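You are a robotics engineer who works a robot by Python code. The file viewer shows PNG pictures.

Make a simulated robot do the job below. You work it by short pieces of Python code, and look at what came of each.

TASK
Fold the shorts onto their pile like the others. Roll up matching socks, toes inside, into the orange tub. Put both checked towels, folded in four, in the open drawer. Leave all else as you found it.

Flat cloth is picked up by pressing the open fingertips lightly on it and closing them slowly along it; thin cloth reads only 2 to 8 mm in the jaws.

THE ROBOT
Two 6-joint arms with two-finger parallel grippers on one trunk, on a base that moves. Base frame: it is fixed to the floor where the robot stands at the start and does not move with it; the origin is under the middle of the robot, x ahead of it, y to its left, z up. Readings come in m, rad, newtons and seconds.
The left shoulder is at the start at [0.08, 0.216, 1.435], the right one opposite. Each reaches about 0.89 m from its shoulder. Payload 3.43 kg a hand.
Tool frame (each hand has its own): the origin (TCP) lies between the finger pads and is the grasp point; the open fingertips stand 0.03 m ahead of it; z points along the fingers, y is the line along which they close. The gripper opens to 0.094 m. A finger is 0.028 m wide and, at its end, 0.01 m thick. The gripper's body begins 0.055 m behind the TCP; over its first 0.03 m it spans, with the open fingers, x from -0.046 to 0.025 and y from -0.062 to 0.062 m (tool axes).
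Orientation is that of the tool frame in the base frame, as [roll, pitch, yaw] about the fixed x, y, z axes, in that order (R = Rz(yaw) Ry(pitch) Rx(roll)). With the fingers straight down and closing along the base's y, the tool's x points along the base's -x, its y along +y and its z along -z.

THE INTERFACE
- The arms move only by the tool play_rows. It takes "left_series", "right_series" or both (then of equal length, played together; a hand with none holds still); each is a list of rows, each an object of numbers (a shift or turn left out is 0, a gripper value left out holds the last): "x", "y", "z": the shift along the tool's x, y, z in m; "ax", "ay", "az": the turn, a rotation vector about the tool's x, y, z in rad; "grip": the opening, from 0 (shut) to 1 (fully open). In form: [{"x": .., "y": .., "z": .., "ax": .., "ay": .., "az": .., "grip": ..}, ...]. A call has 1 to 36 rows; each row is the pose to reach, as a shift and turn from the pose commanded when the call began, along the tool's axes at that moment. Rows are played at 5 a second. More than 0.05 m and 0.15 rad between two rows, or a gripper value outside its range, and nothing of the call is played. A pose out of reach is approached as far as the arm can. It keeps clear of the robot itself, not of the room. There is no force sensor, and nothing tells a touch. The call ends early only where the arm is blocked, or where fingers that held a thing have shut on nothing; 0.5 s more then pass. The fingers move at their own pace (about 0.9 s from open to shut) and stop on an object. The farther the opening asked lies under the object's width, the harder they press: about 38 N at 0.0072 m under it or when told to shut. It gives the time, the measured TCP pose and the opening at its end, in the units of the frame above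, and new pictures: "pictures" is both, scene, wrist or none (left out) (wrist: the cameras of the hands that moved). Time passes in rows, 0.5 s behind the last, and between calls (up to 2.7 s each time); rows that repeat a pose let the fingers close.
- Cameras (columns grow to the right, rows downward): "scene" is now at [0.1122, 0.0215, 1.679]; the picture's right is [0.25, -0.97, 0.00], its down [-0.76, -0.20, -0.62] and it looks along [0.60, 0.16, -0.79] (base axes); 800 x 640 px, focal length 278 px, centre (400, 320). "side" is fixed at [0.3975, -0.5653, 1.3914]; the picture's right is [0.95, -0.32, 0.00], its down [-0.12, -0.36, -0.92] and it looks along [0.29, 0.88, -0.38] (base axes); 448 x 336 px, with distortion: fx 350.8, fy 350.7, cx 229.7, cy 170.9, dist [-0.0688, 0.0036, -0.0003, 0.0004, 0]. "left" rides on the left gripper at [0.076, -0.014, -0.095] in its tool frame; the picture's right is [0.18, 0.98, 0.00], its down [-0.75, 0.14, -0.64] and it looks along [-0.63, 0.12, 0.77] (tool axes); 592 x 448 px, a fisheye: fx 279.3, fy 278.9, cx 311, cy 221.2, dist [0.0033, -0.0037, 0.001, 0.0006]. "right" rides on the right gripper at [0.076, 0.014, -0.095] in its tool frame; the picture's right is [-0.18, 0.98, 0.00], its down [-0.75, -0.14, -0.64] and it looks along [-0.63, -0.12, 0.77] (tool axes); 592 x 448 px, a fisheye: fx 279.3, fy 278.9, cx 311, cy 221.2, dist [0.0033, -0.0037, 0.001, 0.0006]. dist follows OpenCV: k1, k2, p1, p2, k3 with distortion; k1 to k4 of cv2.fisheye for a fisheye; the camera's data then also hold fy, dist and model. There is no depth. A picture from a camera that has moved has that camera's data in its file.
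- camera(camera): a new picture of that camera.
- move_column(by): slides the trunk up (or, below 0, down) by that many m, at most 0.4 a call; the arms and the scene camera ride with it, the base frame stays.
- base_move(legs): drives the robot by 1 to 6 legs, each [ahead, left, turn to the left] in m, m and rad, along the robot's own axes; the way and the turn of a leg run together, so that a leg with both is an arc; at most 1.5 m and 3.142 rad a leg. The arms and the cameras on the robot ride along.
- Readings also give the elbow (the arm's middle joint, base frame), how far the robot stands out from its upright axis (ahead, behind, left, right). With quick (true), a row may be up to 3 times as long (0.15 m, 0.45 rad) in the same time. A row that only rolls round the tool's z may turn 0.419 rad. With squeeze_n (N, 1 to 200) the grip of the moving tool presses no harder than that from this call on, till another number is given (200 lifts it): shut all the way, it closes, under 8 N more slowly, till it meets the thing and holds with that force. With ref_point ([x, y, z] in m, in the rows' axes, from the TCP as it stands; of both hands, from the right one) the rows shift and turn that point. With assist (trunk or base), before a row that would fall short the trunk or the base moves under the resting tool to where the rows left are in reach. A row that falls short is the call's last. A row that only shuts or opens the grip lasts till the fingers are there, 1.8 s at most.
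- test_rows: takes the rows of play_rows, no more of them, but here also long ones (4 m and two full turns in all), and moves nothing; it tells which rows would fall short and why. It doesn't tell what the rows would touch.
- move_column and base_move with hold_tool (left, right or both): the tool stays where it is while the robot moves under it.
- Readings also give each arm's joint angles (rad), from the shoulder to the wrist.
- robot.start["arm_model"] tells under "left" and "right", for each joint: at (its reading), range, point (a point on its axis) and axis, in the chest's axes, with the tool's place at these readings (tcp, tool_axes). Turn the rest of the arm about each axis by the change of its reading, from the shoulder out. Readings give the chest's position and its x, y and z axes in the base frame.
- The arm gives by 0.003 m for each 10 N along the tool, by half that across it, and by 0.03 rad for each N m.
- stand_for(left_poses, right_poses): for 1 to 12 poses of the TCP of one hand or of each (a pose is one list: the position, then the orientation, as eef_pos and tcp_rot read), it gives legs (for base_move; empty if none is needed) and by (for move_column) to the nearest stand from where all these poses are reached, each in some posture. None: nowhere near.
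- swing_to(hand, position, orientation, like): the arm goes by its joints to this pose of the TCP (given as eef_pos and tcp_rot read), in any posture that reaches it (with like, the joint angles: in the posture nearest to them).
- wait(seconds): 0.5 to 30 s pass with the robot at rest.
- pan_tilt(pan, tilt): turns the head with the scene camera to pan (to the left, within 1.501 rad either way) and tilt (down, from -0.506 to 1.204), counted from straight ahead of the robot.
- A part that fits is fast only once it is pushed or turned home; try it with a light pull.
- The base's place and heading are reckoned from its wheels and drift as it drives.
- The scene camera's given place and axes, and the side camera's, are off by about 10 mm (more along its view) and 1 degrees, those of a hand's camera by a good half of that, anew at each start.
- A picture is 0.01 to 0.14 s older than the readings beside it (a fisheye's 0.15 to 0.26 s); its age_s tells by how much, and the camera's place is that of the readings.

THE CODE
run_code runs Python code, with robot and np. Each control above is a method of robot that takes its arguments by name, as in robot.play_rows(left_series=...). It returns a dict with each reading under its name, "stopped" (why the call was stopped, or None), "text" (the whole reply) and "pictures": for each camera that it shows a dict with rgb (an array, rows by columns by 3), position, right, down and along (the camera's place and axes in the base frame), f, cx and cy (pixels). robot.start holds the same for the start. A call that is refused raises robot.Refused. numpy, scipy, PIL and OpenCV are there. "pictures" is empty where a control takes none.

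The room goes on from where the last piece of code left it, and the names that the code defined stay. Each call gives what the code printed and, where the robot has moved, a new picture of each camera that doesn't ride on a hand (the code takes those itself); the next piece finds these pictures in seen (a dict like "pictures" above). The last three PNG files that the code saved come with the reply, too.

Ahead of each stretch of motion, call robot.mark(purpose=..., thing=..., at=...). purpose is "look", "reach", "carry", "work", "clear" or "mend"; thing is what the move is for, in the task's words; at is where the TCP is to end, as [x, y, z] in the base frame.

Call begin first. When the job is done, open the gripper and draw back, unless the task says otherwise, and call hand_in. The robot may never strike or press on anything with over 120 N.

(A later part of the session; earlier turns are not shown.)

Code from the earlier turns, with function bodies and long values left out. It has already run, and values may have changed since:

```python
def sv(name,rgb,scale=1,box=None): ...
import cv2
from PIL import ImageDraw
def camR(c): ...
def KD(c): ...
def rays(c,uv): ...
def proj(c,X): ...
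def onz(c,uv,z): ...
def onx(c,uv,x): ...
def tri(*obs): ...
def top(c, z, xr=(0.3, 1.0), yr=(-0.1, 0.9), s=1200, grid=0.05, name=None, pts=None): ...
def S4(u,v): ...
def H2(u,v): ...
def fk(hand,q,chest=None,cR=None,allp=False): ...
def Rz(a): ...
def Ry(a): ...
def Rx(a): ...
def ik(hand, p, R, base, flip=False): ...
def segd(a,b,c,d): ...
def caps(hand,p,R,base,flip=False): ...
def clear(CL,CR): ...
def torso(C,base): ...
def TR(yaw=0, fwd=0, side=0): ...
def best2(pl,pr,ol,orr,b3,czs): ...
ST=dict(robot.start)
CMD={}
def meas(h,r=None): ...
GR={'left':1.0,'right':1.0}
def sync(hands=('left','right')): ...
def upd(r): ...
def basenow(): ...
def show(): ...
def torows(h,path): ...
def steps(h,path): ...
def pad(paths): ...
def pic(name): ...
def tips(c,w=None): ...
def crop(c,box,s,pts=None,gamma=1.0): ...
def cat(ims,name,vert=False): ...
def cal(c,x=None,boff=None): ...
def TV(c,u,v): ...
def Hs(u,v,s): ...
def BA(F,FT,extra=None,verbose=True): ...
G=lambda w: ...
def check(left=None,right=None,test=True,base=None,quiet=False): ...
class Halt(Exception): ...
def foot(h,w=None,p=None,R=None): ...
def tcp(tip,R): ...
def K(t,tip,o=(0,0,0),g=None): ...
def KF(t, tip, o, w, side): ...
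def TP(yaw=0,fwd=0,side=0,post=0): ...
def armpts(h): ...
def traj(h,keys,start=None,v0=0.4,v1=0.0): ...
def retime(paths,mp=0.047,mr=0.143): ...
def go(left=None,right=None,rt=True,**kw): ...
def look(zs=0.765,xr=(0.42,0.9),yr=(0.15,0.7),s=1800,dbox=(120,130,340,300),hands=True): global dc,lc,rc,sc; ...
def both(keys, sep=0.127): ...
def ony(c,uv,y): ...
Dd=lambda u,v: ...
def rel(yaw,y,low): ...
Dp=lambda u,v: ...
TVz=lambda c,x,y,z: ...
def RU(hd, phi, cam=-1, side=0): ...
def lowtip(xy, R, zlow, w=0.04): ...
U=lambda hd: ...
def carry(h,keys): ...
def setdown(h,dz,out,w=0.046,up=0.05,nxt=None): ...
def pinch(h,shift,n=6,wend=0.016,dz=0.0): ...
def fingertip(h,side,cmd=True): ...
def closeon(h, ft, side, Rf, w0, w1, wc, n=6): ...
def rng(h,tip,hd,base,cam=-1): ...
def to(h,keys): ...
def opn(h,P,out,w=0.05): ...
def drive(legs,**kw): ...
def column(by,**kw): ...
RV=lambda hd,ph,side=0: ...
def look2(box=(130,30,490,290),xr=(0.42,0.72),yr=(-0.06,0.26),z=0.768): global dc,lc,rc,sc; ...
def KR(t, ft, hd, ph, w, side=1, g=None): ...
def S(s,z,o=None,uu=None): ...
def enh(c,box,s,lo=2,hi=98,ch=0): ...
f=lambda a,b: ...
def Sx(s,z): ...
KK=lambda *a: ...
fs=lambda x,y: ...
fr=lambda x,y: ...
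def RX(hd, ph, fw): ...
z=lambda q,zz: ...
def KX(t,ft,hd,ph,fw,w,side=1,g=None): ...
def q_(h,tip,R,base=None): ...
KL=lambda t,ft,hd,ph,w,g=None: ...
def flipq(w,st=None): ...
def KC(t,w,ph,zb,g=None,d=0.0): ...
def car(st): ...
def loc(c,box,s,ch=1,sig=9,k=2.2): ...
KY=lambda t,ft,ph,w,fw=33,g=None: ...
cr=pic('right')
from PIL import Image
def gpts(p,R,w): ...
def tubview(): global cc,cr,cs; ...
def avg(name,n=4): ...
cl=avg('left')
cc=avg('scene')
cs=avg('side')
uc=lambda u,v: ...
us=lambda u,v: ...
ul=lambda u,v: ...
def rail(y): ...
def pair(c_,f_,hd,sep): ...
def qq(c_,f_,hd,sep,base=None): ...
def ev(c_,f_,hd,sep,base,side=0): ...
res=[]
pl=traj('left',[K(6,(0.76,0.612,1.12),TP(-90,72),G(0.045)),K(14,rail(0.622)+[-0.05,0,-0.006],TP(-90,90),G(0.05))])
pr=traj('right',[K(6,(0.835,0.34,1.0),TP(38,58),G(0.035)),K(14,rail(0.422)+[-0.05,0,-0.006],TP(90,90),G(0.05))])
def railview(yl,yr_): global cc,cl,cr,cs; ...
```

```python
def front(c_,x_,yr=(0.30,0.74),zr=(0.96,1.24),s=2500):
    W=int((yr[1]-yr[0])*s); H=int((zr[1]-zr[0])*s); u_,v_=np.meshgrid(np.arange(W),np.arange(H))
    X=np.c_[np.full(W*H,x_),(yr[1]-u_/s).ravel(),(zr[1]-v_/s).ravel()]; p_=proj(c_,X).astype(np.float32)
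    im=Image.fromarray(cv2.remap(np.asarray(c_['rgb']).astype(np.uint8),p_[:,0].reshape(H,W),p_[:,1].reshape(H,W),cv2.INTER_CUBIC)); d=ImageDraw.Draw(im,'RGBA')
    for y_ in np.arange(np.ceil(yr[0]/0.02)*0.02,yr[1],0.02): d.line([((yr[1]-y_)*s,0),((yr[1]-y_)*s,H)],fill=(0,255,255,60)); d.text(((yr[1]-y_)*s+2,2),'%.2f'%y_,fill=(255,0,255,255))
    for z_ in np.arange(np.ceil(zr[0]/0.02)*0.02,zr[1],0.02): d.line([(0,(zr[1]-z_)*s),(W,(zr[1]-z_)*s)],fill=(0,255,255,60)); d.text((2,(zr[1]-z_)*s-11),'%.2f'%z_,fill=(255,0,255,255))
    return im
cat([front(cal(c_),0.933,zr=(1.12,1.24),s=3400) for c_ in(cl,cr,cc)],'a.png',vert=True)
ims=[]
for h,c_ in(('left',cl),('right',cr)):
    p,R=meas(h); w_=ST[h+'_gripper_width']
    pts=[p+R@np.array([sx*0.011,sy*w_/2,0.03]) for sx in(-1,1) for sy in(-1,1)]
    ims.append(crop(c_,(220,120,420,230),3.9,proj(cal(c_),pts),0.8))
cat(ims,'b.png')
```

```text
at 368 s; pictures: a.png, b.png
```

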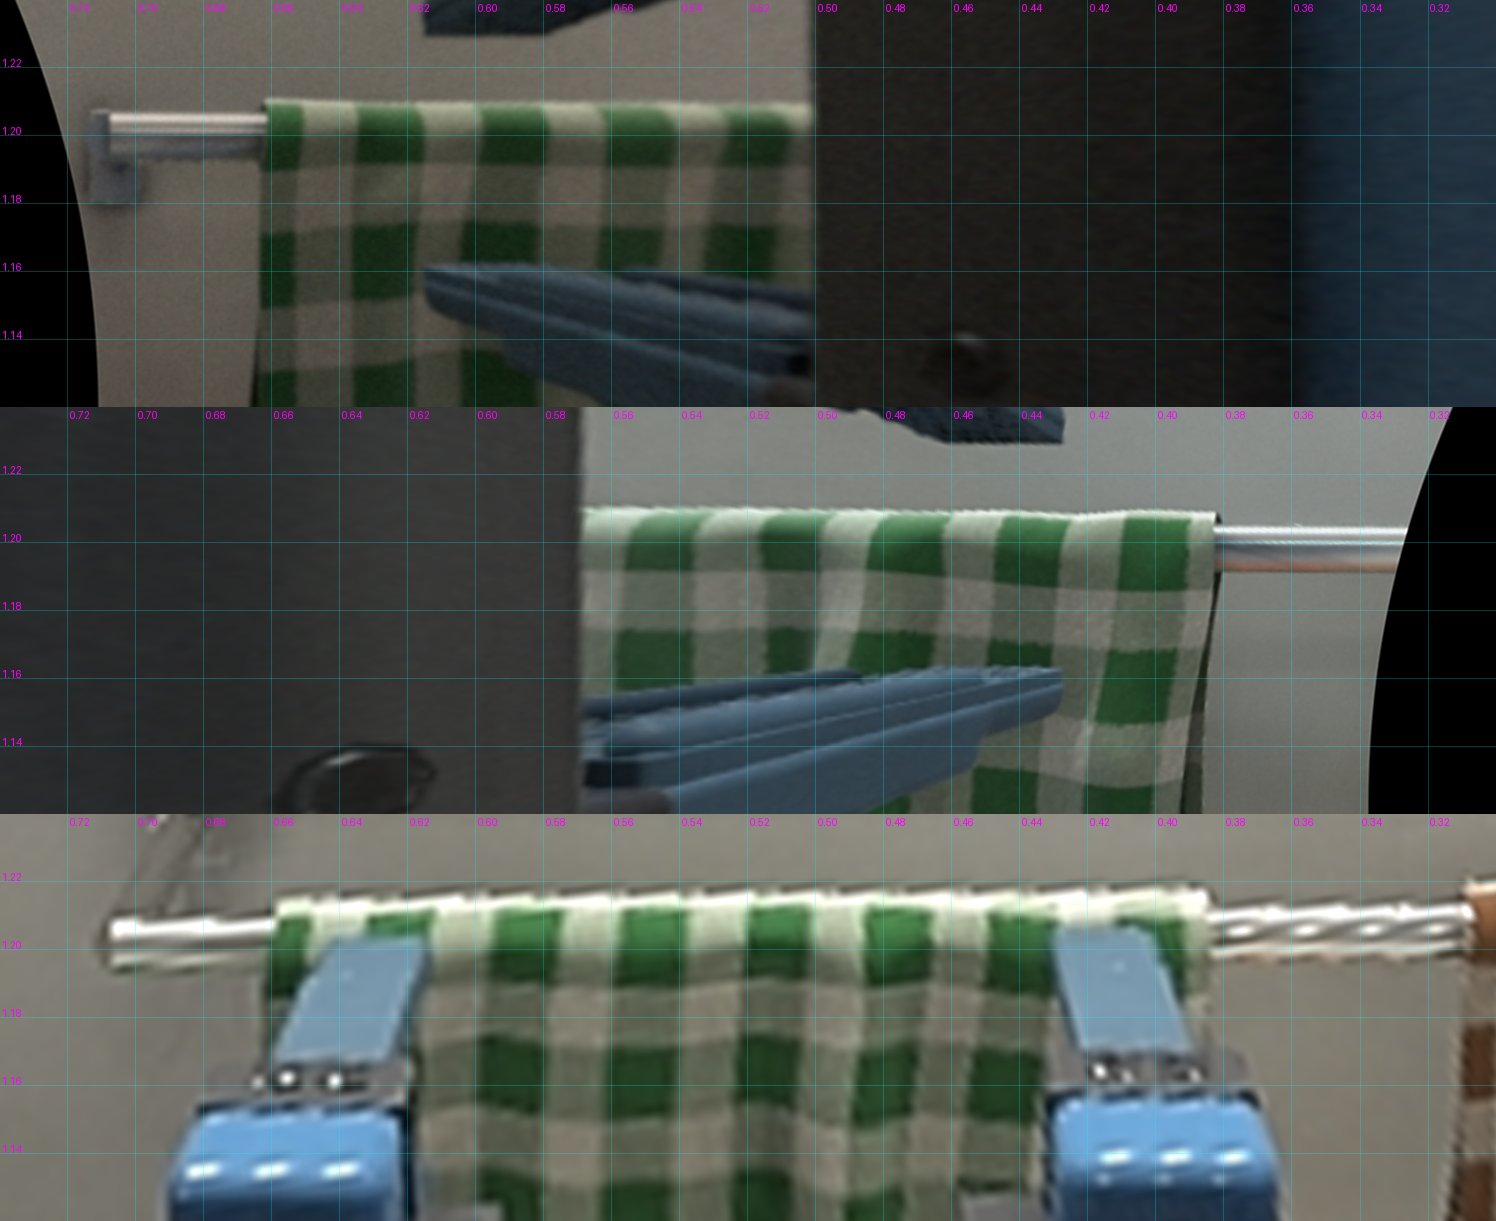

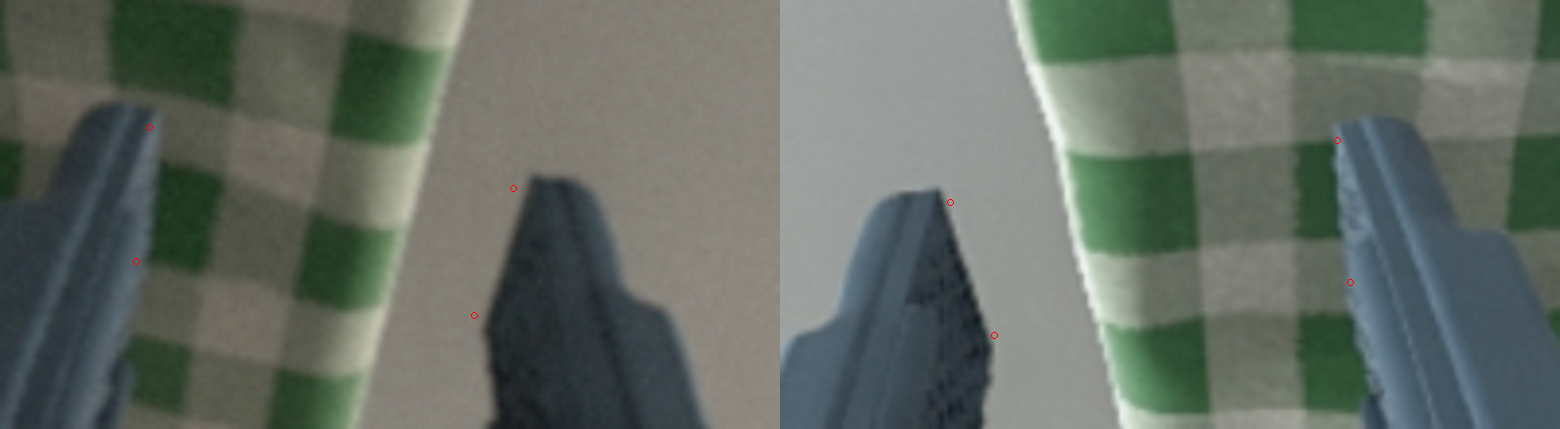

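```python
cat([front(cal(cl),0.953,yr=(0.56,0.74),zr=(0.96,1.23),s=3600),front(cal(cr),0.955,yr=(0.27,0.47),zr=(0.96,1.23),s=3600)],'a.png')
cat([crop(cl,(0,0,592,448),1.3,None,0.8),crop(cr,(0,0,592,448),1.3,None,0.8)],'b.png')
```

```text
at 368 s; pictures: a.png, b.png
```

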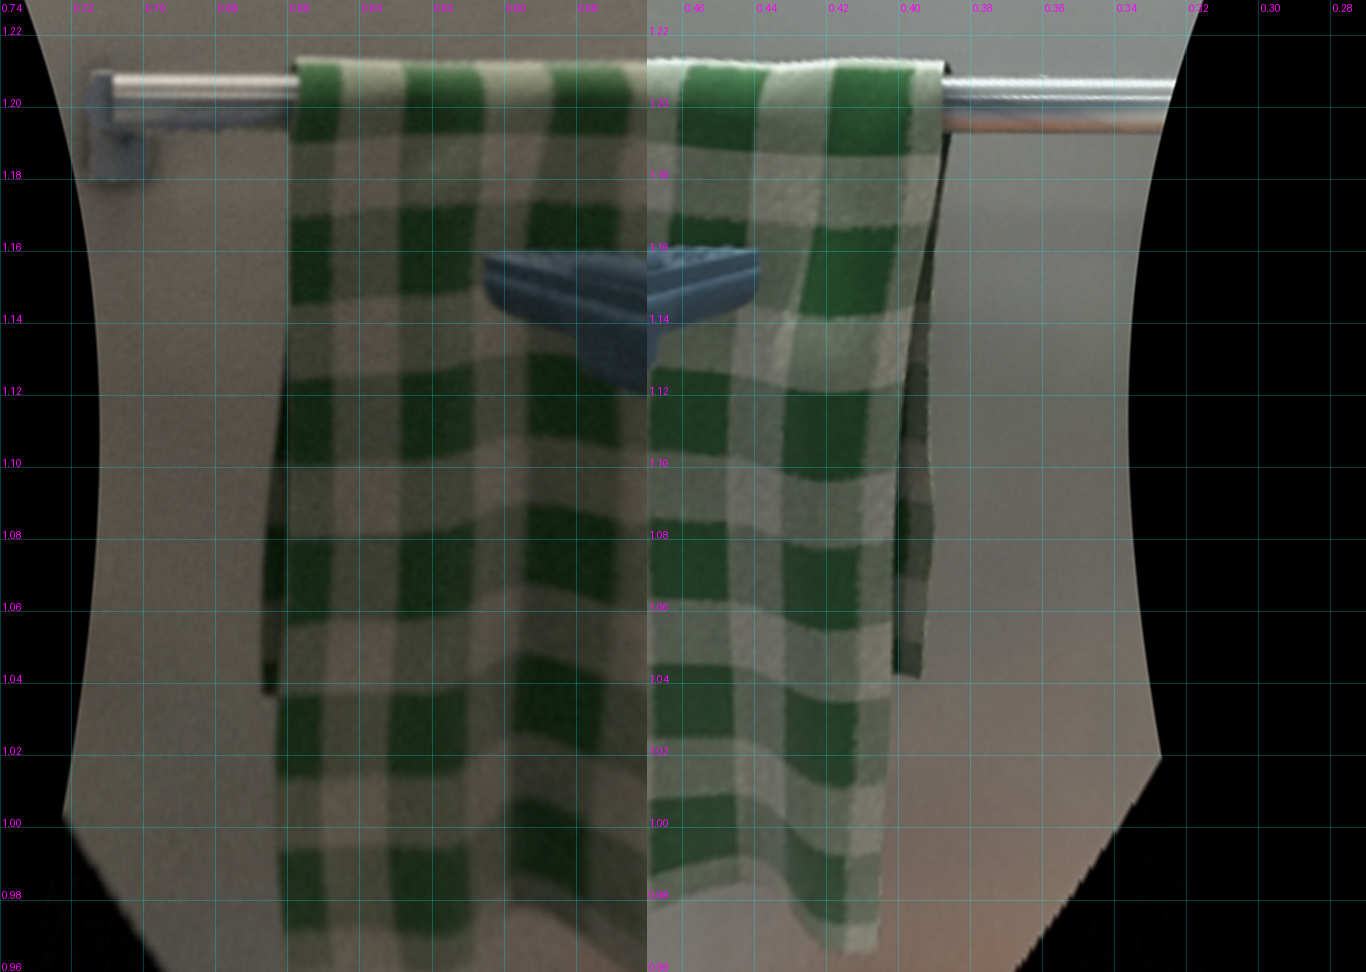

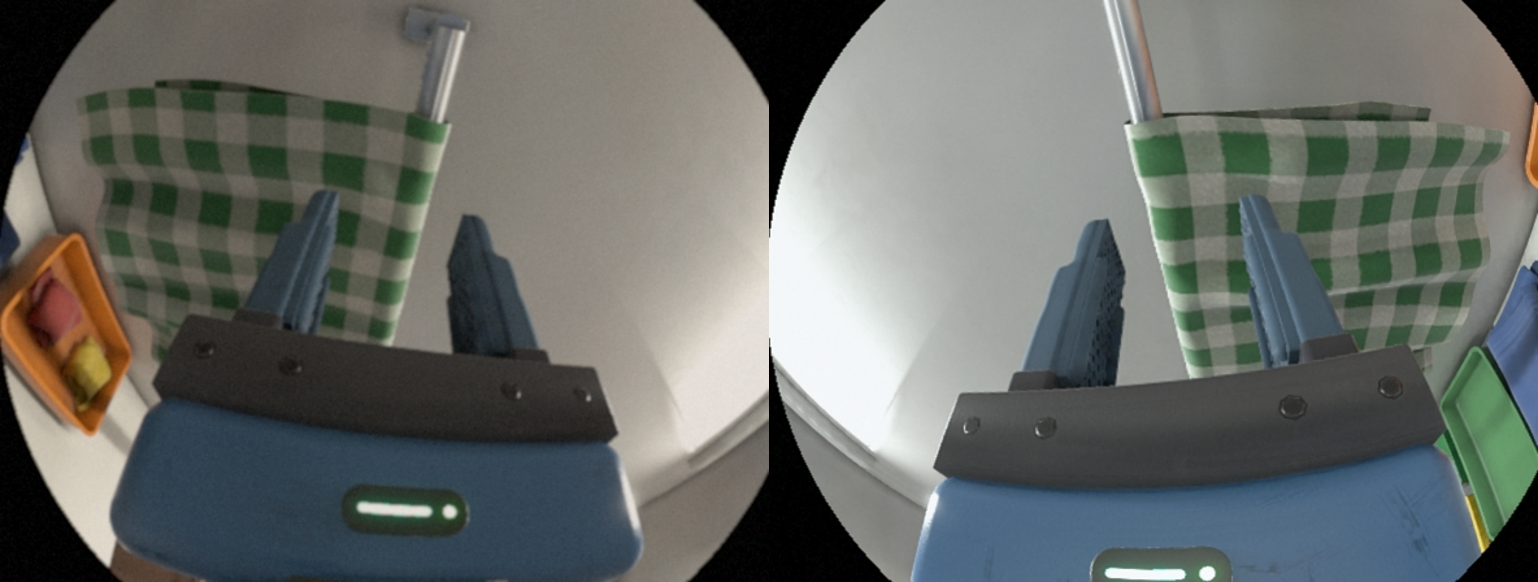

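```python
rl={'left':np.array([0.945,0.623,1.198]),'right':np.array([0.947,0.423,1.198])}; RH={'left':TP(-90,90),'right':TP(90,90)}
robot.mark(purpose="reach",thing="green checked towel",at=[0.927,0.623,1.198])
def railgrip(rl,drag):
    P_={}
    for h in rl:
        r_=rl[h]; R=RH[h]
        a_=traj(h,[K(3,r_+[-0.012,0,-0.006],R,G(0.05)),K(5,r_+[0.003,0,-0.006],R,G(0.04))])
        a_+=[(a_[-1][0],R,0.0)]
        a_+=traj(h,[K(3,r_+[0.003+drag[h],0,-0.0045],R,0.0),K(5,r_+[0.003+drag[h],0,0],R,0.0)],start=a_[-1])
        a_+=[a_[-1]]
        P_[h]=a_
    return P_
P_=railgrip(rl,{'left':0.009,'right':0.011})
go(P_['left'],P_['right'],squeeze_n=6)
def handview(box=(150,20,470,300),s=2.4):
    global cl,cr
    cl=pic('left'); cr=pic('right'); cat([crop(cl,box,s,None,0.8),crop(cr,box,s,None,0.8)],'a.png')
handview(); cs=pic('side'); crop(cs,(220,60,340,180),8,None,0.8).save('b.png')
```

```text
rows 12 {'left': (0.0162, 0.0), 'right': (0.0159, 0.0)} arms/torso/joint margin/short [0.09  0.149 0.859 0.   ]
every row is in reach
t 372.5 stopped None base [0.1048, 0.4783, 0.001] chest z 1.3202
  left [0.9194 0.6227 1.2   ] err mm [-7.6 -0.3  2. ] rot err [-0.003 -0.002 -0.002] w 0.0198 q [-0.138, 0.654, 0.0, 1.494, -0.239, -0.592, -1.368]
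  right [0.9252 0.423  1.1995] err mm [-5.8  0.   1.5] rot err [ 0.002 -0.004  0.002] w 0.0198 q [-0.284, 0.714, 0.0, 1.379, -0.534, -0.588, -1.112]
wall 10.7
at 373 s; pictures: scene, side, a.png, b.png
```

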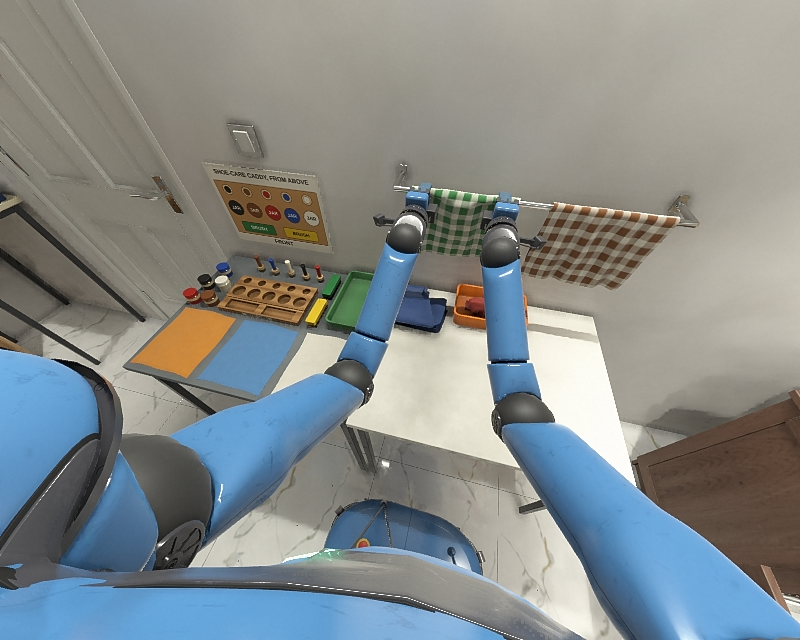

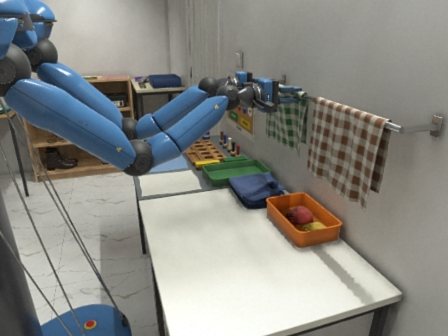

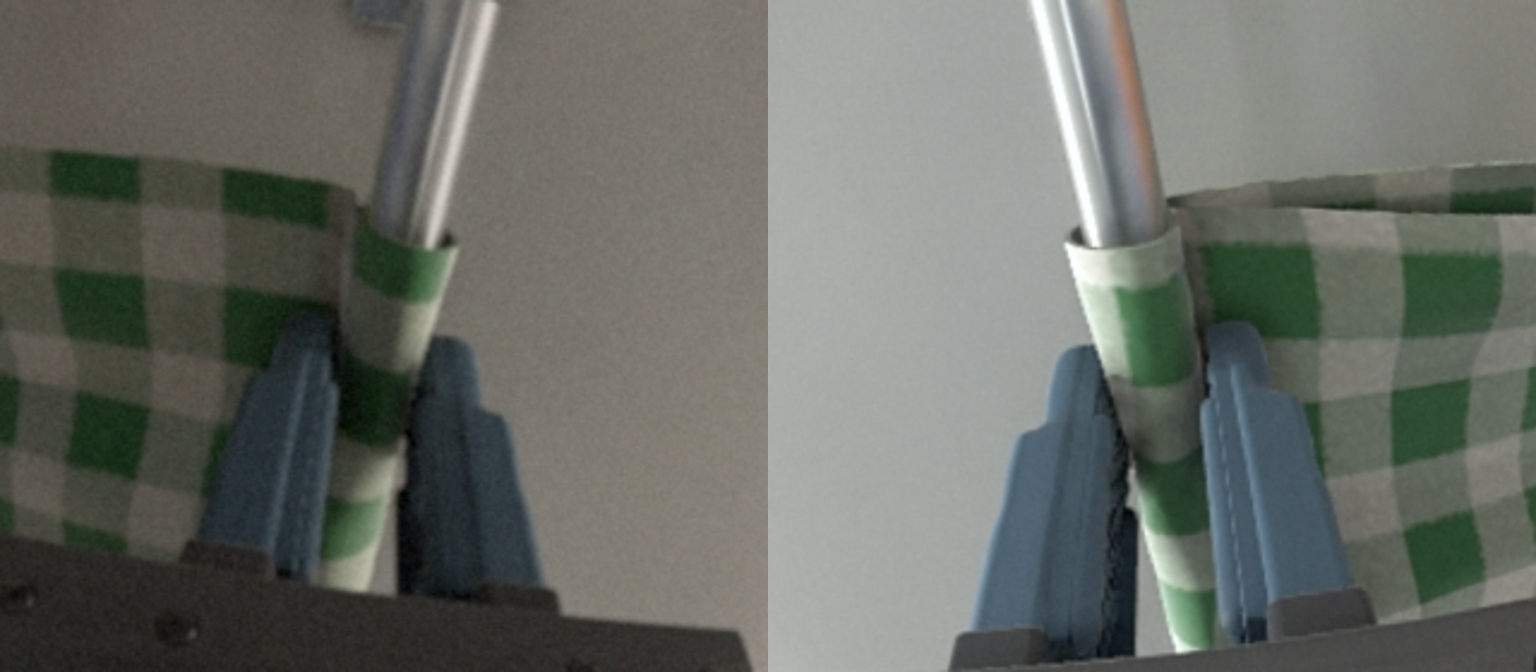

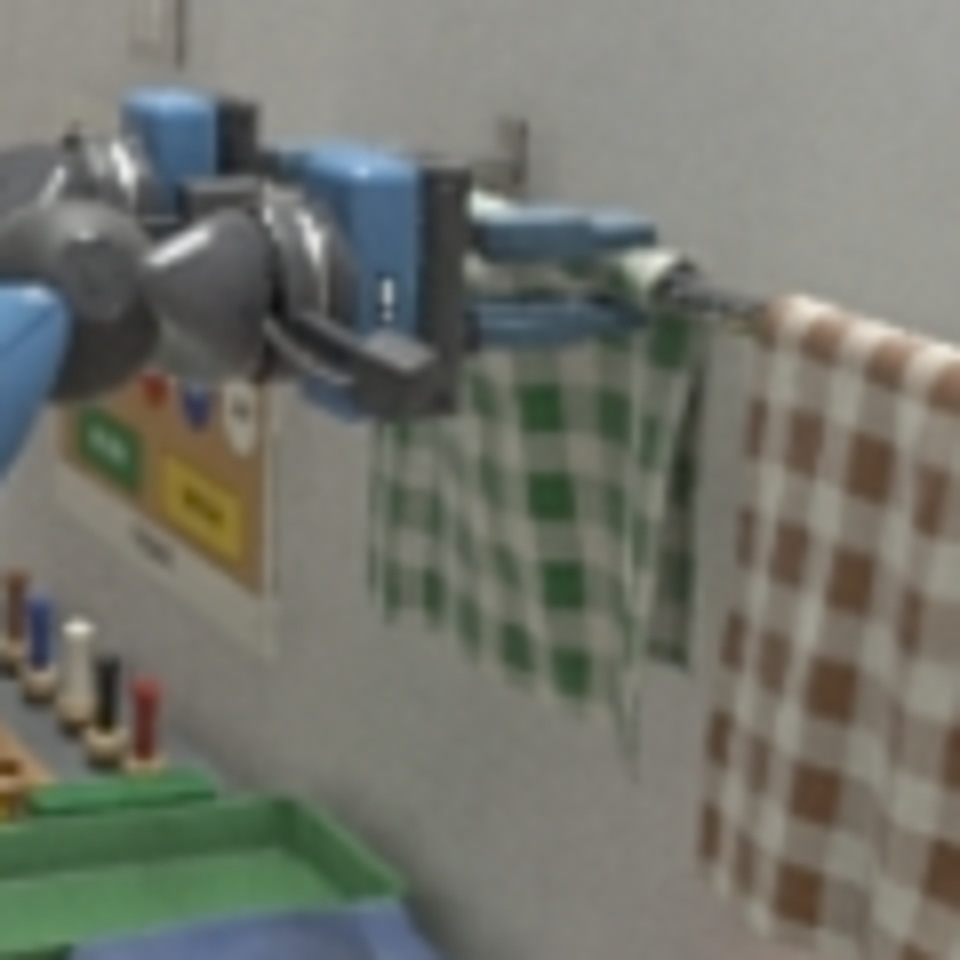

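```python
rl={'left':np.array([0.945,0.623,1.2002]),'right':np.array([0.947,0.423,1.1997])}
robot.mark(purpose="work",thing="green checked towel",at=[0.930,0.623,1.196])
P_={}
for h in rl:
    r_=rl[h]; R=RH[h]; pm=meas(h)[0]
    a_=[(np.array([pm[0],r_[1],r_[2]]),R,G(0.034)),(np.array([pm[0],r_[1],r_[2]]),R,G(0.034))]
    q=tcp(r_+[0.002,0,-0.004],R)
    a_+=[(q,R,G(0.034)),(q,R,G(0.034)),(q,R,0.0)]
    P_[h]=a_
go(P_['left'],P_['right'],squeeze_n=2)
P_={h:traj(h,[K(5,rl[h]+[0.002+d_,0,-0.004],RH[h],0.0)]) for h,d_ in(('left',0.011),('right',0.013))}
go(P_['left'],P_['right']); handview()
```

```text
rows 5 {'left': (0.0079, 0.0), 'right': (0.0074, 0.0)} arms/torso/joint margin/short [0.09  0.179 1.065 0.   ]
every row is in reach
t 375.7 stopped None base [0.105, 0.4783, 0.001] chest z 1.3203
  left [0.9148 0.6233 1.199 ] err mm [-2.2  0.3  2.8] rot err [-0.    -0.004 -0.002] w 0.019 q [-0.138, 0.635, 0.0, 1.529, -0.237, -0.604, -1.375]
  right [0.9188 0.4229 1.1983] err mm [-0.2 -0.1  2.6] rot err [ 0.    -0.002  0.002] w 0.0215 q [-0.29, 0.691, 0.0, 1.424, -0.525, -0.609, -1.127]
wall 5.7
rows 5 {'left': (0.003, 0.0), 'right': (0.0036, 0.0)} arms/torso/joint margin/short [0.09  0.178 1.058 0.   ]
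every row is in reach
t 377.9 stopped None base [0.1092, 0.48, 0.003] chest z 1.3204
  left [0.9235 0.6228 1.1996] err mm [-4.5 -0.2  3.4] rot err [ 0.    -0.004  0.002] w 0.0205 q [-0.138, 0.661, 0.0, 1.48, -0.25, -0.583, -1.361]
  right [0.9303 0.4225 1.1994] err mm [-1.7 -0.5  3.7] rot err [ 0.002 -0.005  0.002] w 0.0195 q [-0.283, 0.724, 0.0, 1.36, -0.539, -0.576, -1.107]
wall 5.8
at 378 s; pictures: scene, side, a.png
```

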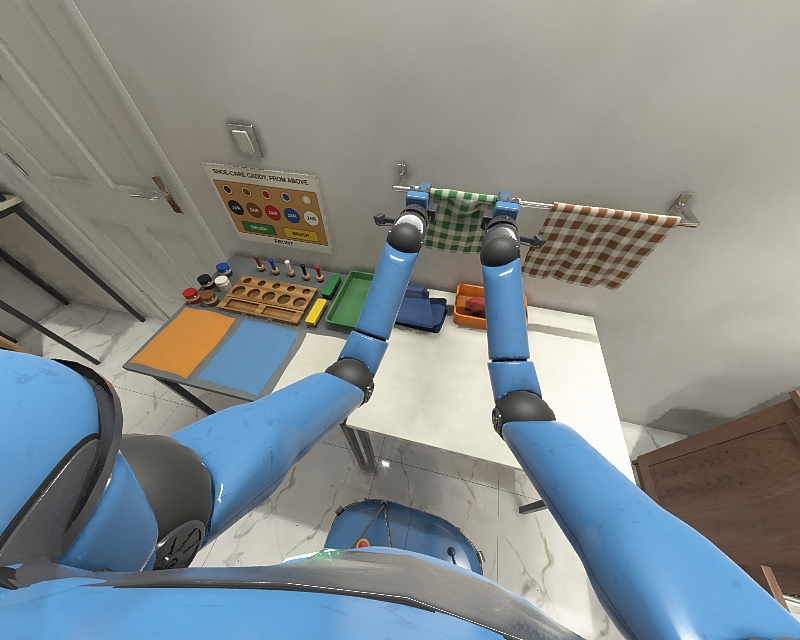

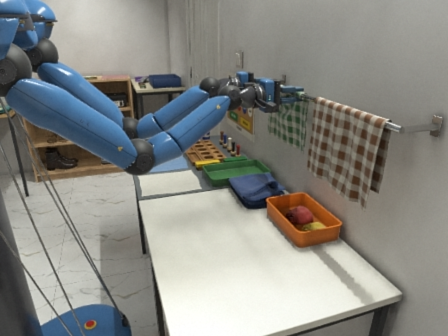

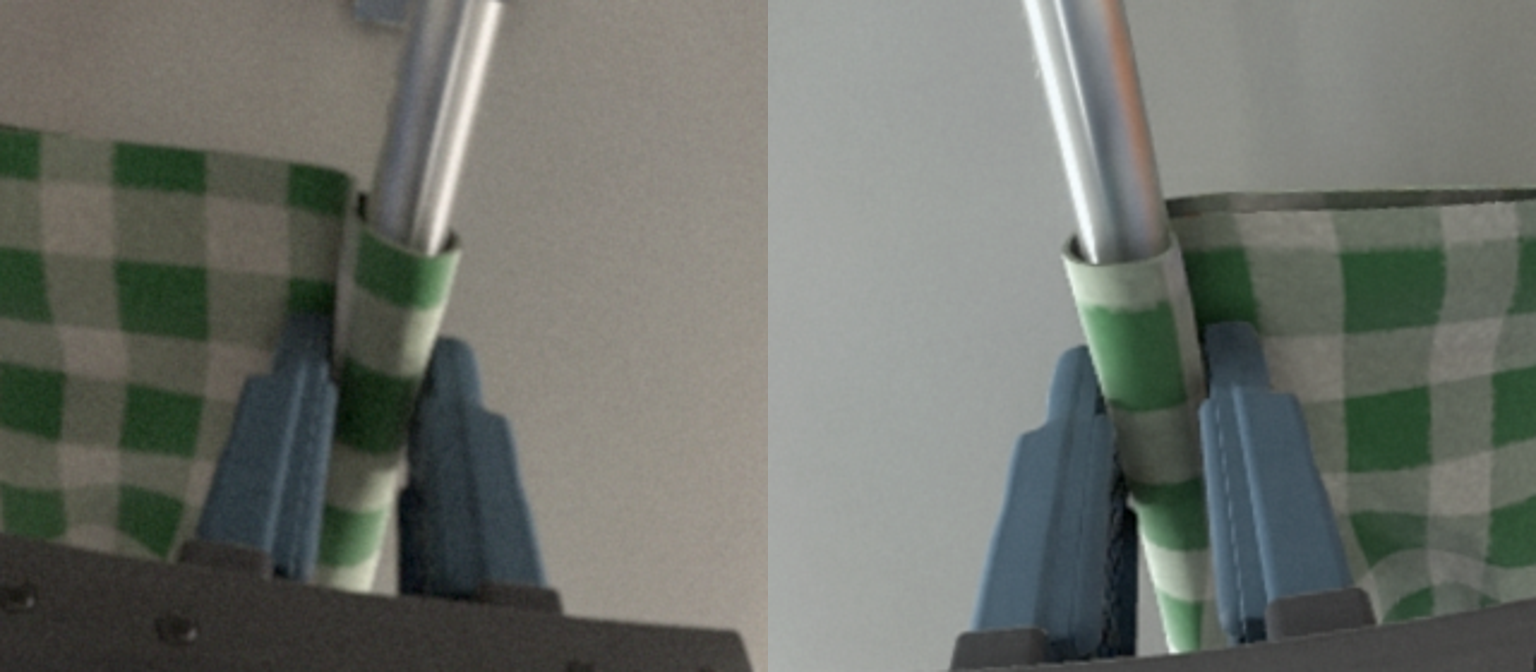

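```python
robot.mark(purpose="work",thing="green checked towel",at=[0.905,0.623,1.20])
P_={h:traj(h,[K(2,rl[h]+[0.007,0,0.0012],RH[h],0.0),K(6,rl[h]+[-0.002,0,0.001],RH[h],0.0)],v1=0.5) for h in rl}
go(P_['left'],P_['right'],squeeze_n=3); handview()
```

```text
rows 6 {'left': (0.004, 0.0), 'right': (0.0048, 0.0)} arms/torso/joint margin/short [0.09  0.177 1.036 0.   ]
every row is in reach
t 381.2 stopped None base [0.109, 0.48, 0.003] chest z 1.3203
  left [0.9128 0.6229 1.2004] err mm [-0.2 -0.1 -0.8] rot err [-0.     0.005  0.003] w 0.02 q [-0.143, 0.632, 0.0, 1.55, -0.246, -0.63, -1.37]
  right [0.9153 0.4228 1.2001] err mm [ 0.3 -0.2 -0.6] rot err [-0.     0.003  0.002] w 0.018 q [-0.291, 0.682, 0.0, 1.456, -0.51, -0.632, -1.147]
wall 7.4
at 381 s; pictures: scene, side, a.png
```

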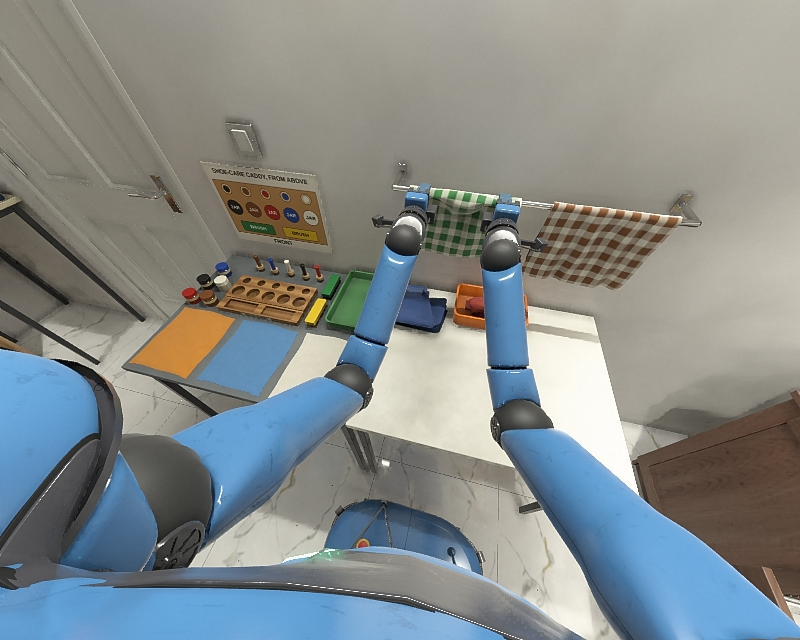

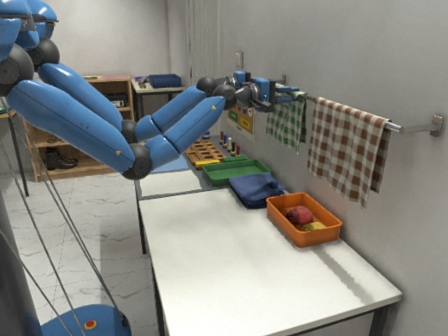

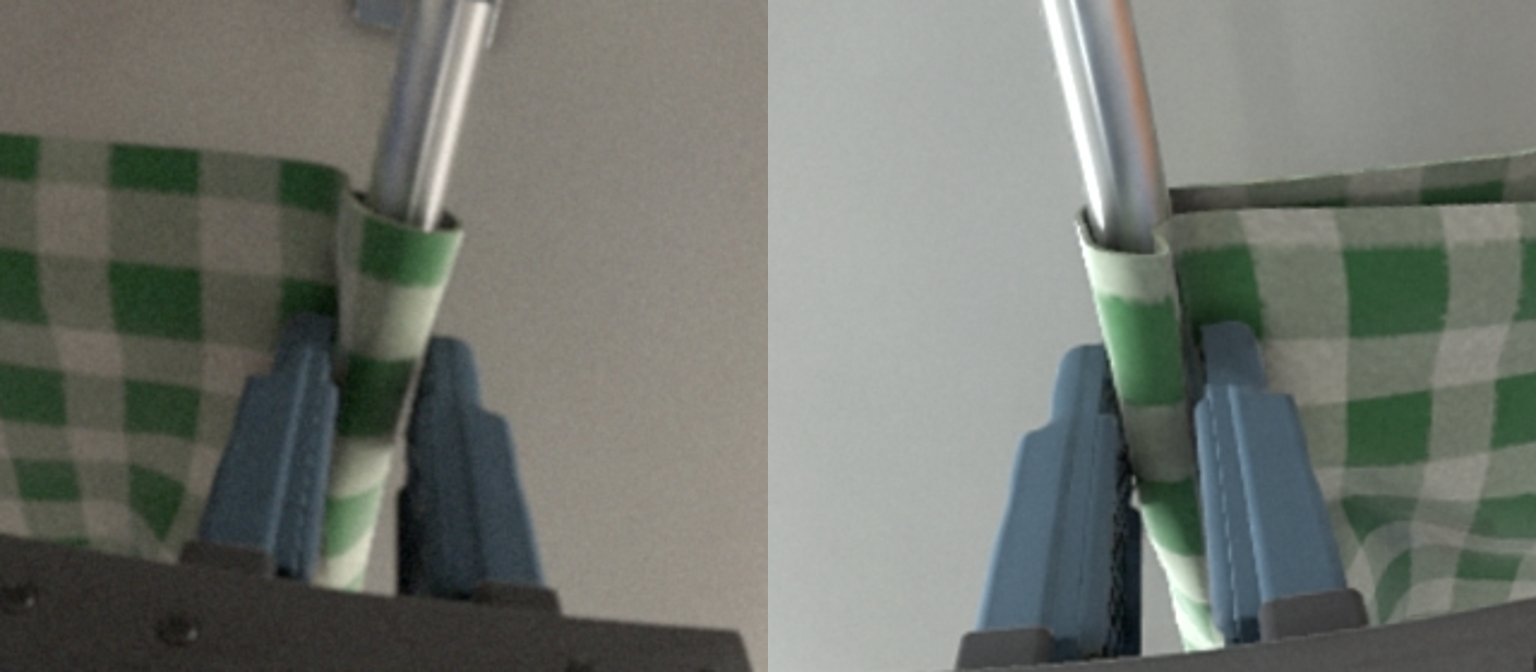

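```python
P_={h:traj(h,[K(4,rl[h]+[-0.007,0,0.0005],RH[h],0.0),K(9,rl[h]+[-0.0125,0,0.0],RH[h],0.0),K(11,rl[h]+[-0.014,0,0.0],RH[h],0.0)],v1=0.5) for h in rl}
go(P_['left'],P_['right']); handview()
```

```text
rows 11 {'left': (0.0015, 0.0), 'right': (0.0015, 0.0)} arms/torso/joint margin/short [0.09  0.167 0.965 0.   ]
every row is in reach
STOPPED stopped in row 9 (left hand): the held thing left the tool; the commanded pose is now the measured one
t 383.6 stopped stopped in row 9 (left hand): the held thing left the tool; the commanded pose is now the measured one base [0.109, 0.48, 0.003] chest z 1.3204
  left [0.9015 0.6231 1.2018] err mm [0.5 0.1 1.6] rot err [ 0.    -0.002  0.003] w 0.0 q [-0.145, 0.609, 0.0, 1.592, -0.244, -0.642, -1.374]
  right [0.9034 0.4223 1.2021] err mm [ 0.4 -0.7  2.4] rot err [ 0.    -0.005  0.004] w 0.0025 q [-0.297, 0.656, 0.0, 1.501, -0.506, -0.646, -1.154]
Traceback (most recent call last):
  File "code131", line 2, in <module>
    go(P_['left'],P_['right']); handview()
    ~~^^^^^^^^^^^^^^^^^^^^^^^^
  File "code29", line 21, in go
    return _go(p.get('left'),p.get('right'),**kw)
  File "code14", line 33, in go
    print('STOPPED',r['stopped']); show(); sync(paths.keys()); raise Halt('stopped')
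                                                               ^^^^^^^^^^^^^^^^^^^^^
Halt: stopped
at 384 s; pictures: scene, side
```

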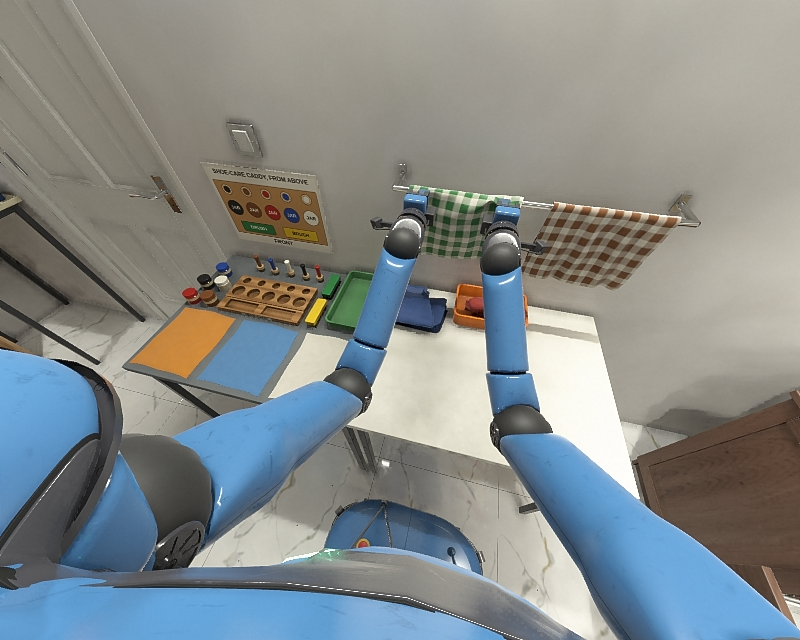

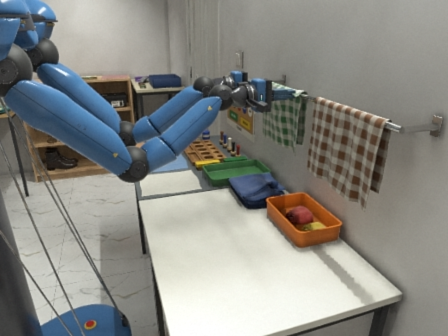

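```python
handview(); print(GR, ST['left_gripper_width'],ST['right_gripper_width'])
cat([crop(cl,(230,80,390,220),4.8,None,0.6),crop(cr,(230,80,390,220),4.8,None,0.7)],'b.png')
cs=pic('side'); crop(cs,(220,60,340,180),8,None,0.8).save('c.png')
```

```text
{'left': 0.0, 'right': 0.0} 0.0 0.0025
at 385 s; pictures: a.png, b.png, c.png
```

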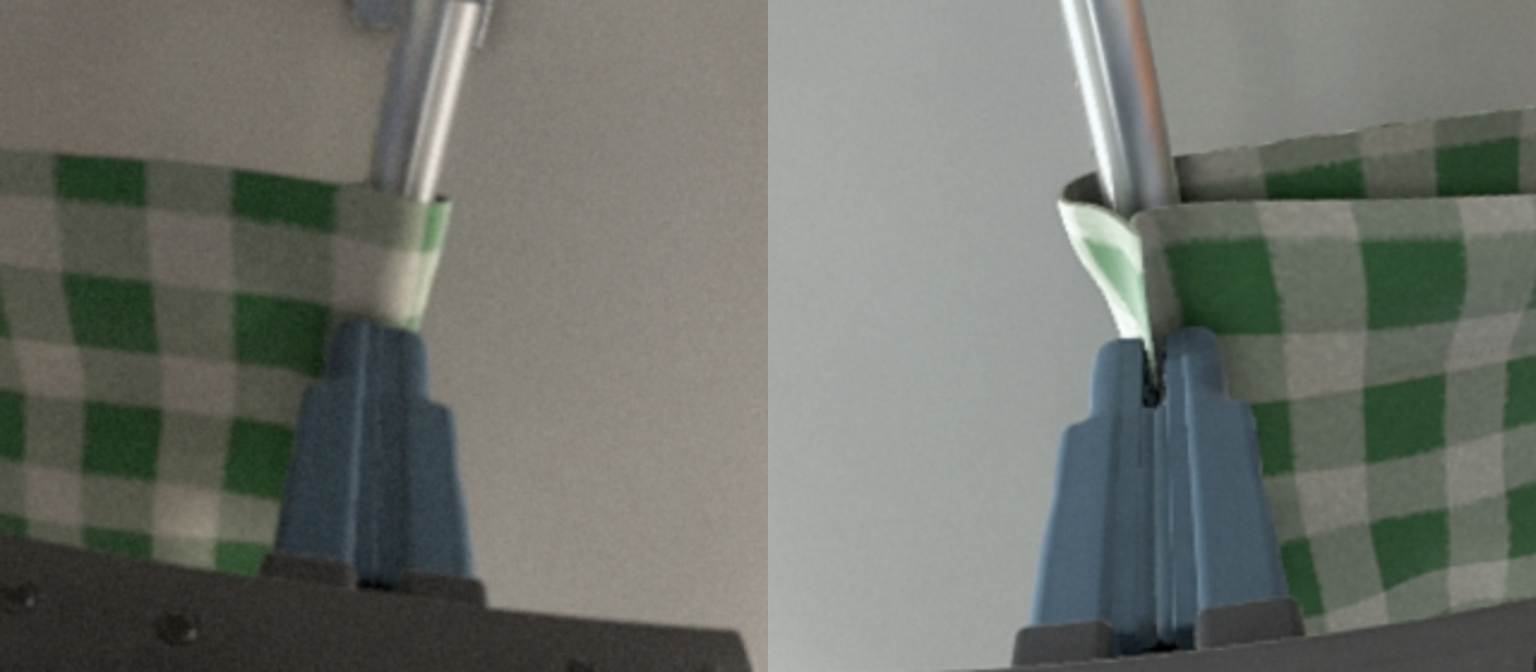

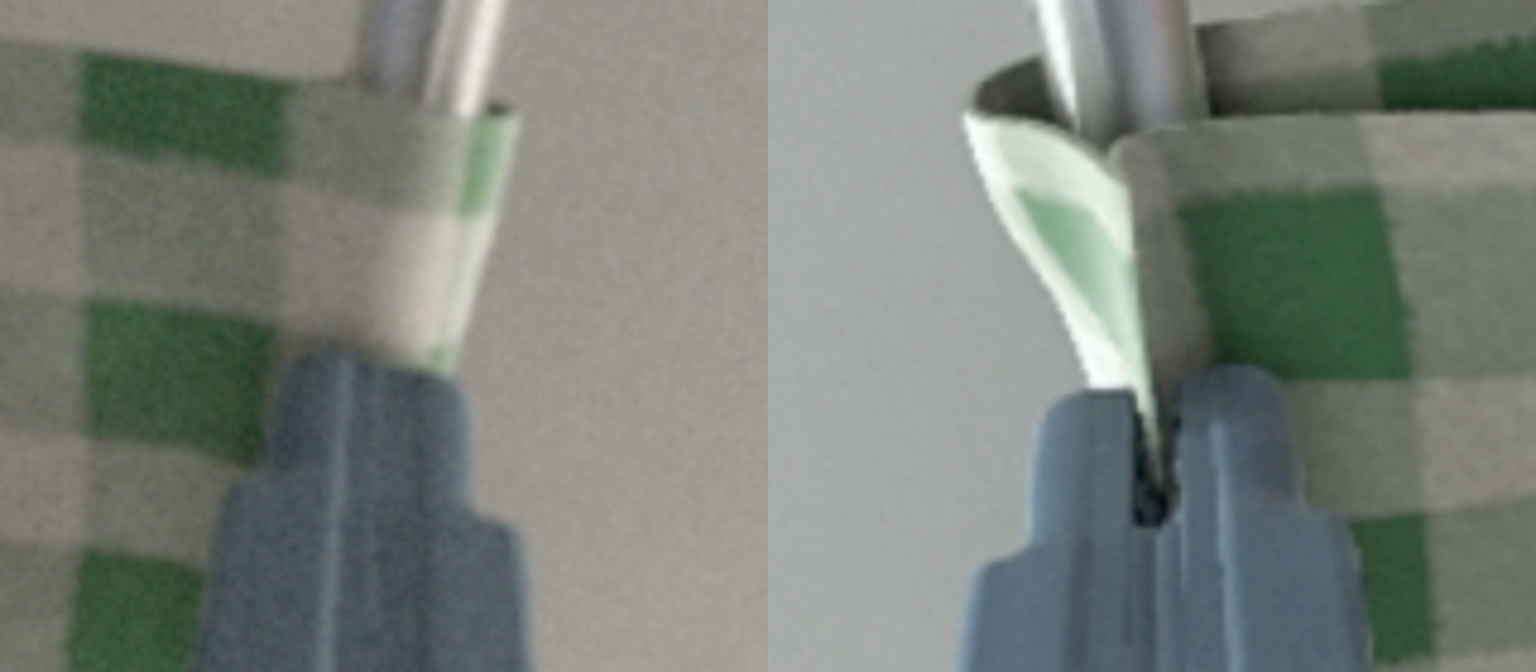

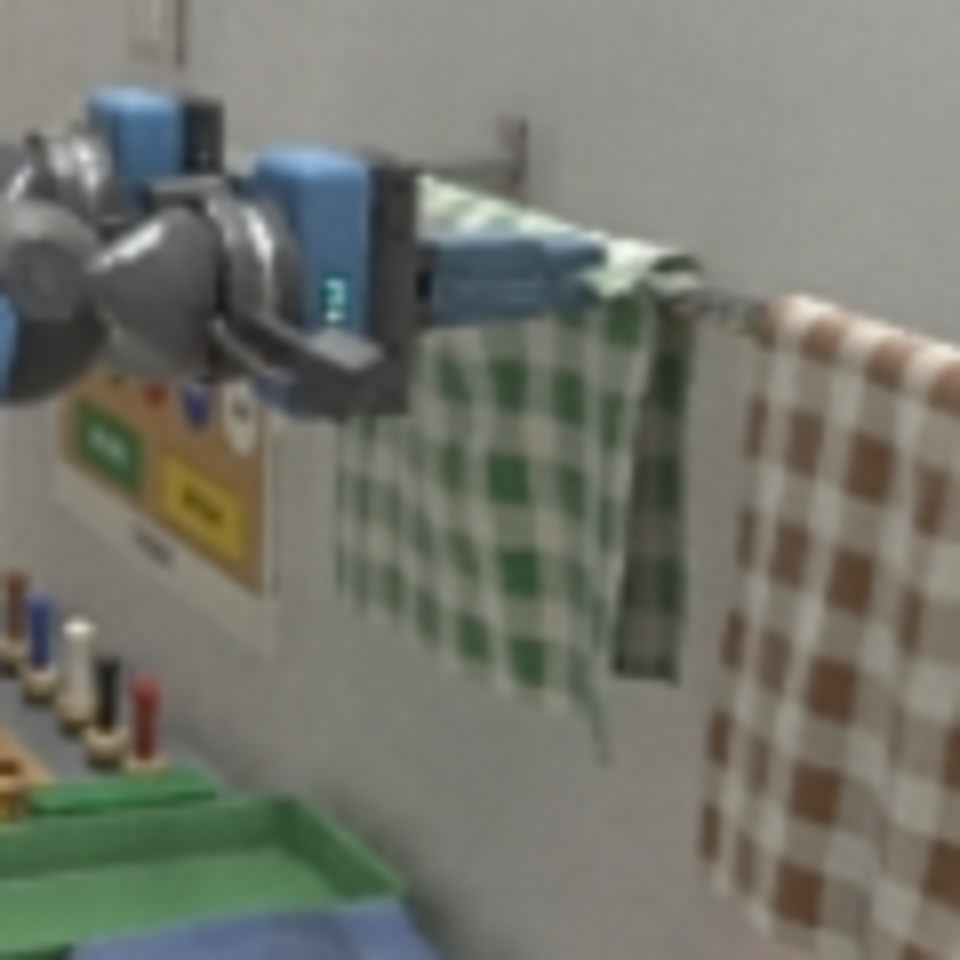

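```python
robot.mark(purpose="mend",thing="green checked towel",at=[0.905,0.623,1.212])
R=TP(-90,74); r_=np.array([0.9455,0.623,1.1992]); zf=R[:,2]
p,R0_=CMD['left']
pl=traj('left',[(2,p+[-0.003,0,0],R0_,G(0.026)),K(4,r_-0.012*zf,R,G(0.044)),K(7,r_+0.014*zf,R,G(0.032))])
pl+=[(pl[-1][0],R,0.0)]
go(left=pl,squeeze_n=10)
pl=traj('left',[K(5,r_+0.0*zf,R,0.0)],v1=0.5)
go(left=pl); handview()
```

```text
rows 8 {'left': (0.0115, 0.141)} arms/torso/joint margin/short [0.091 0.177 0.952 0.   ]
every row is in reach
t 388.9 stopped None base [0.109, 0.48, 0.003] chest z 1.3203
  left [0.9306 0.623  1.2031] err mm [ 0.5  0.  -0.5] rot err [-0.002 -0.003  0.003] w 0.0195 q [-0.134, 0.78, 0.0, 1.468, -0.159, -0.962, -1.44]
  right [0.9042 0.4225 1.2018] err mm [ 0.8  0.2 -0.3] rot err [ 0.     0.    -0.002] w 0.003 q [-0.297, 0.656, 0.0, 1.499, -0.51, -0.644, -1.152]
wall 9.2
rows 5 {'left': (0.0035, 0.0)} arms/torso/joint margin/short [0.099 0.212 1.001 0.   ]
every row is in reach
t 390.7 stopped None base [0.1091, 0.48, 0.003] chest z 1.3203
  left [0.9209 0.6229 1.2059] err mm [ 4.2 -0.1 -1.6] rot err [-0.002 -0.002  0.005] w 0.0185 q [-0.138, 0.761, 0.0, 1.522, -0.161, -0.998, -1.443]
  right [0.9054 0.4224 1.201 ] err mm [ 2.   0.1 -1.1] rot err [-0.     0.001 -0.002] w 0.0032 q [-0.297, 0.656, 0.0, 1.501, -0.508, -0.644, -1.154]
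wall 5.1
at 391 s; pictures: scene, side, a.png
```

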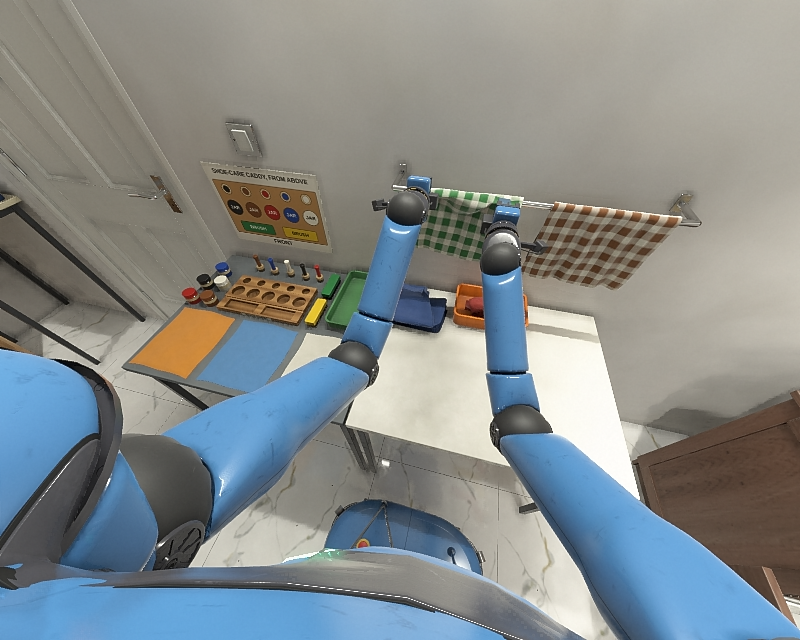

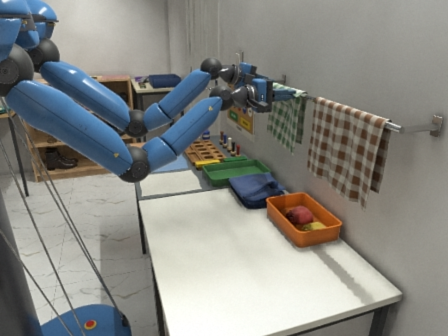

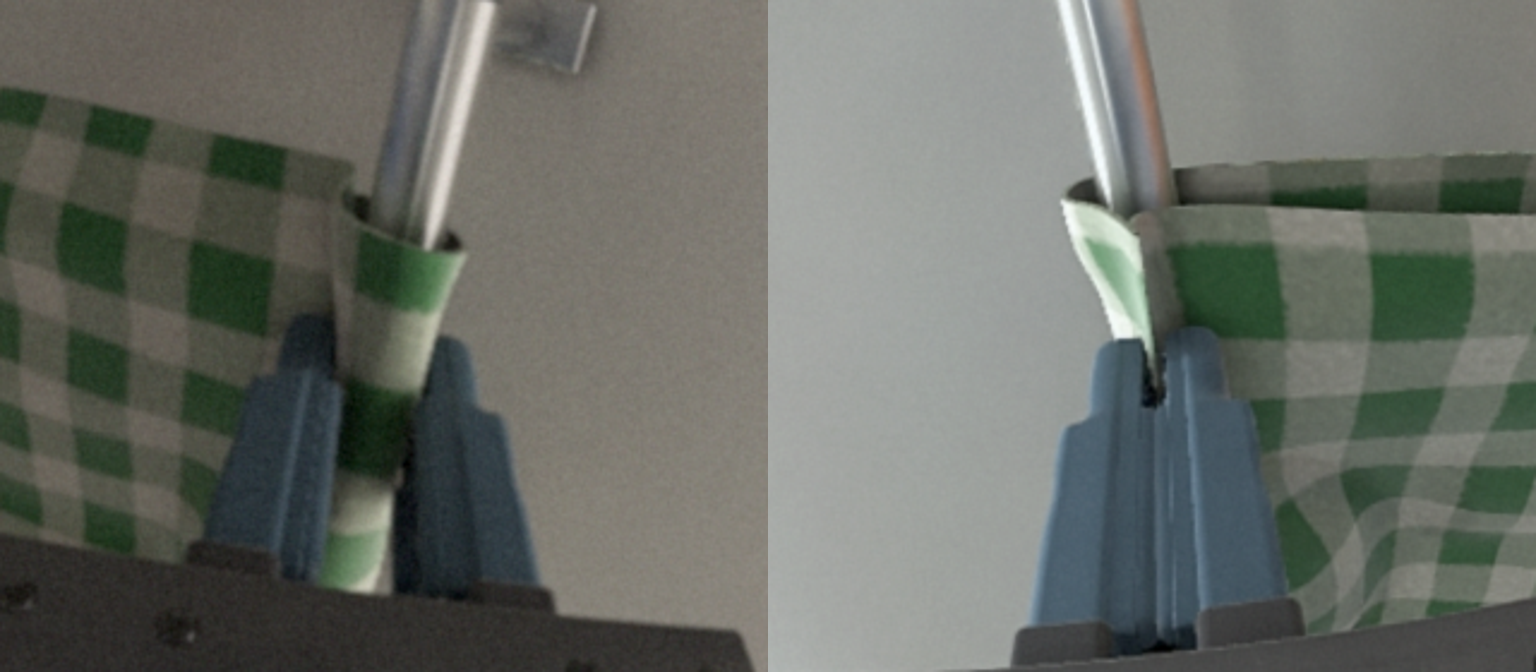

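```python
up_=np.array([np.cos(np.radians(74)),0,np.sin(np.radians(74))])
pl=traj('left',[K(4,r_-0.007*zf+0.0005*up_,R,0.0),K(9,r_-0.012*zf+0.0005*up_,R,0.0)],v1=0.3)
try: go(left=pl)
except Halt: pass
handview()
```

```text
rows 9 {'left': (0.0021, 0.0)} arms/torso/joint margin/short [0.1   0.207 0.962 0.   ]
every row is in reach
t 393.0 stopped None base [0.1091, 0.48, 0.003] chest z 1.3203
  left [0.9069 0.623  1.2105] err mm [ 1.6  0.  -0.8] rot err [-0.004 -0.    -0.004] w 0.0085 q [-0.138, 0.738, 0.0, 1.585, -0.148, -1.038, -1.456]
  right [0.9043 0.4225 1.2019] err mm [ 0.9  0.2 -0.2] rot err [ 0.     0.    -0.002] w 0.003 q [-0.297, 0.656, 0.0, 1.501, -0.508, -0.644, -1.154]
wall 6.4
at 393 s; pictures: scene, side, a.png
```

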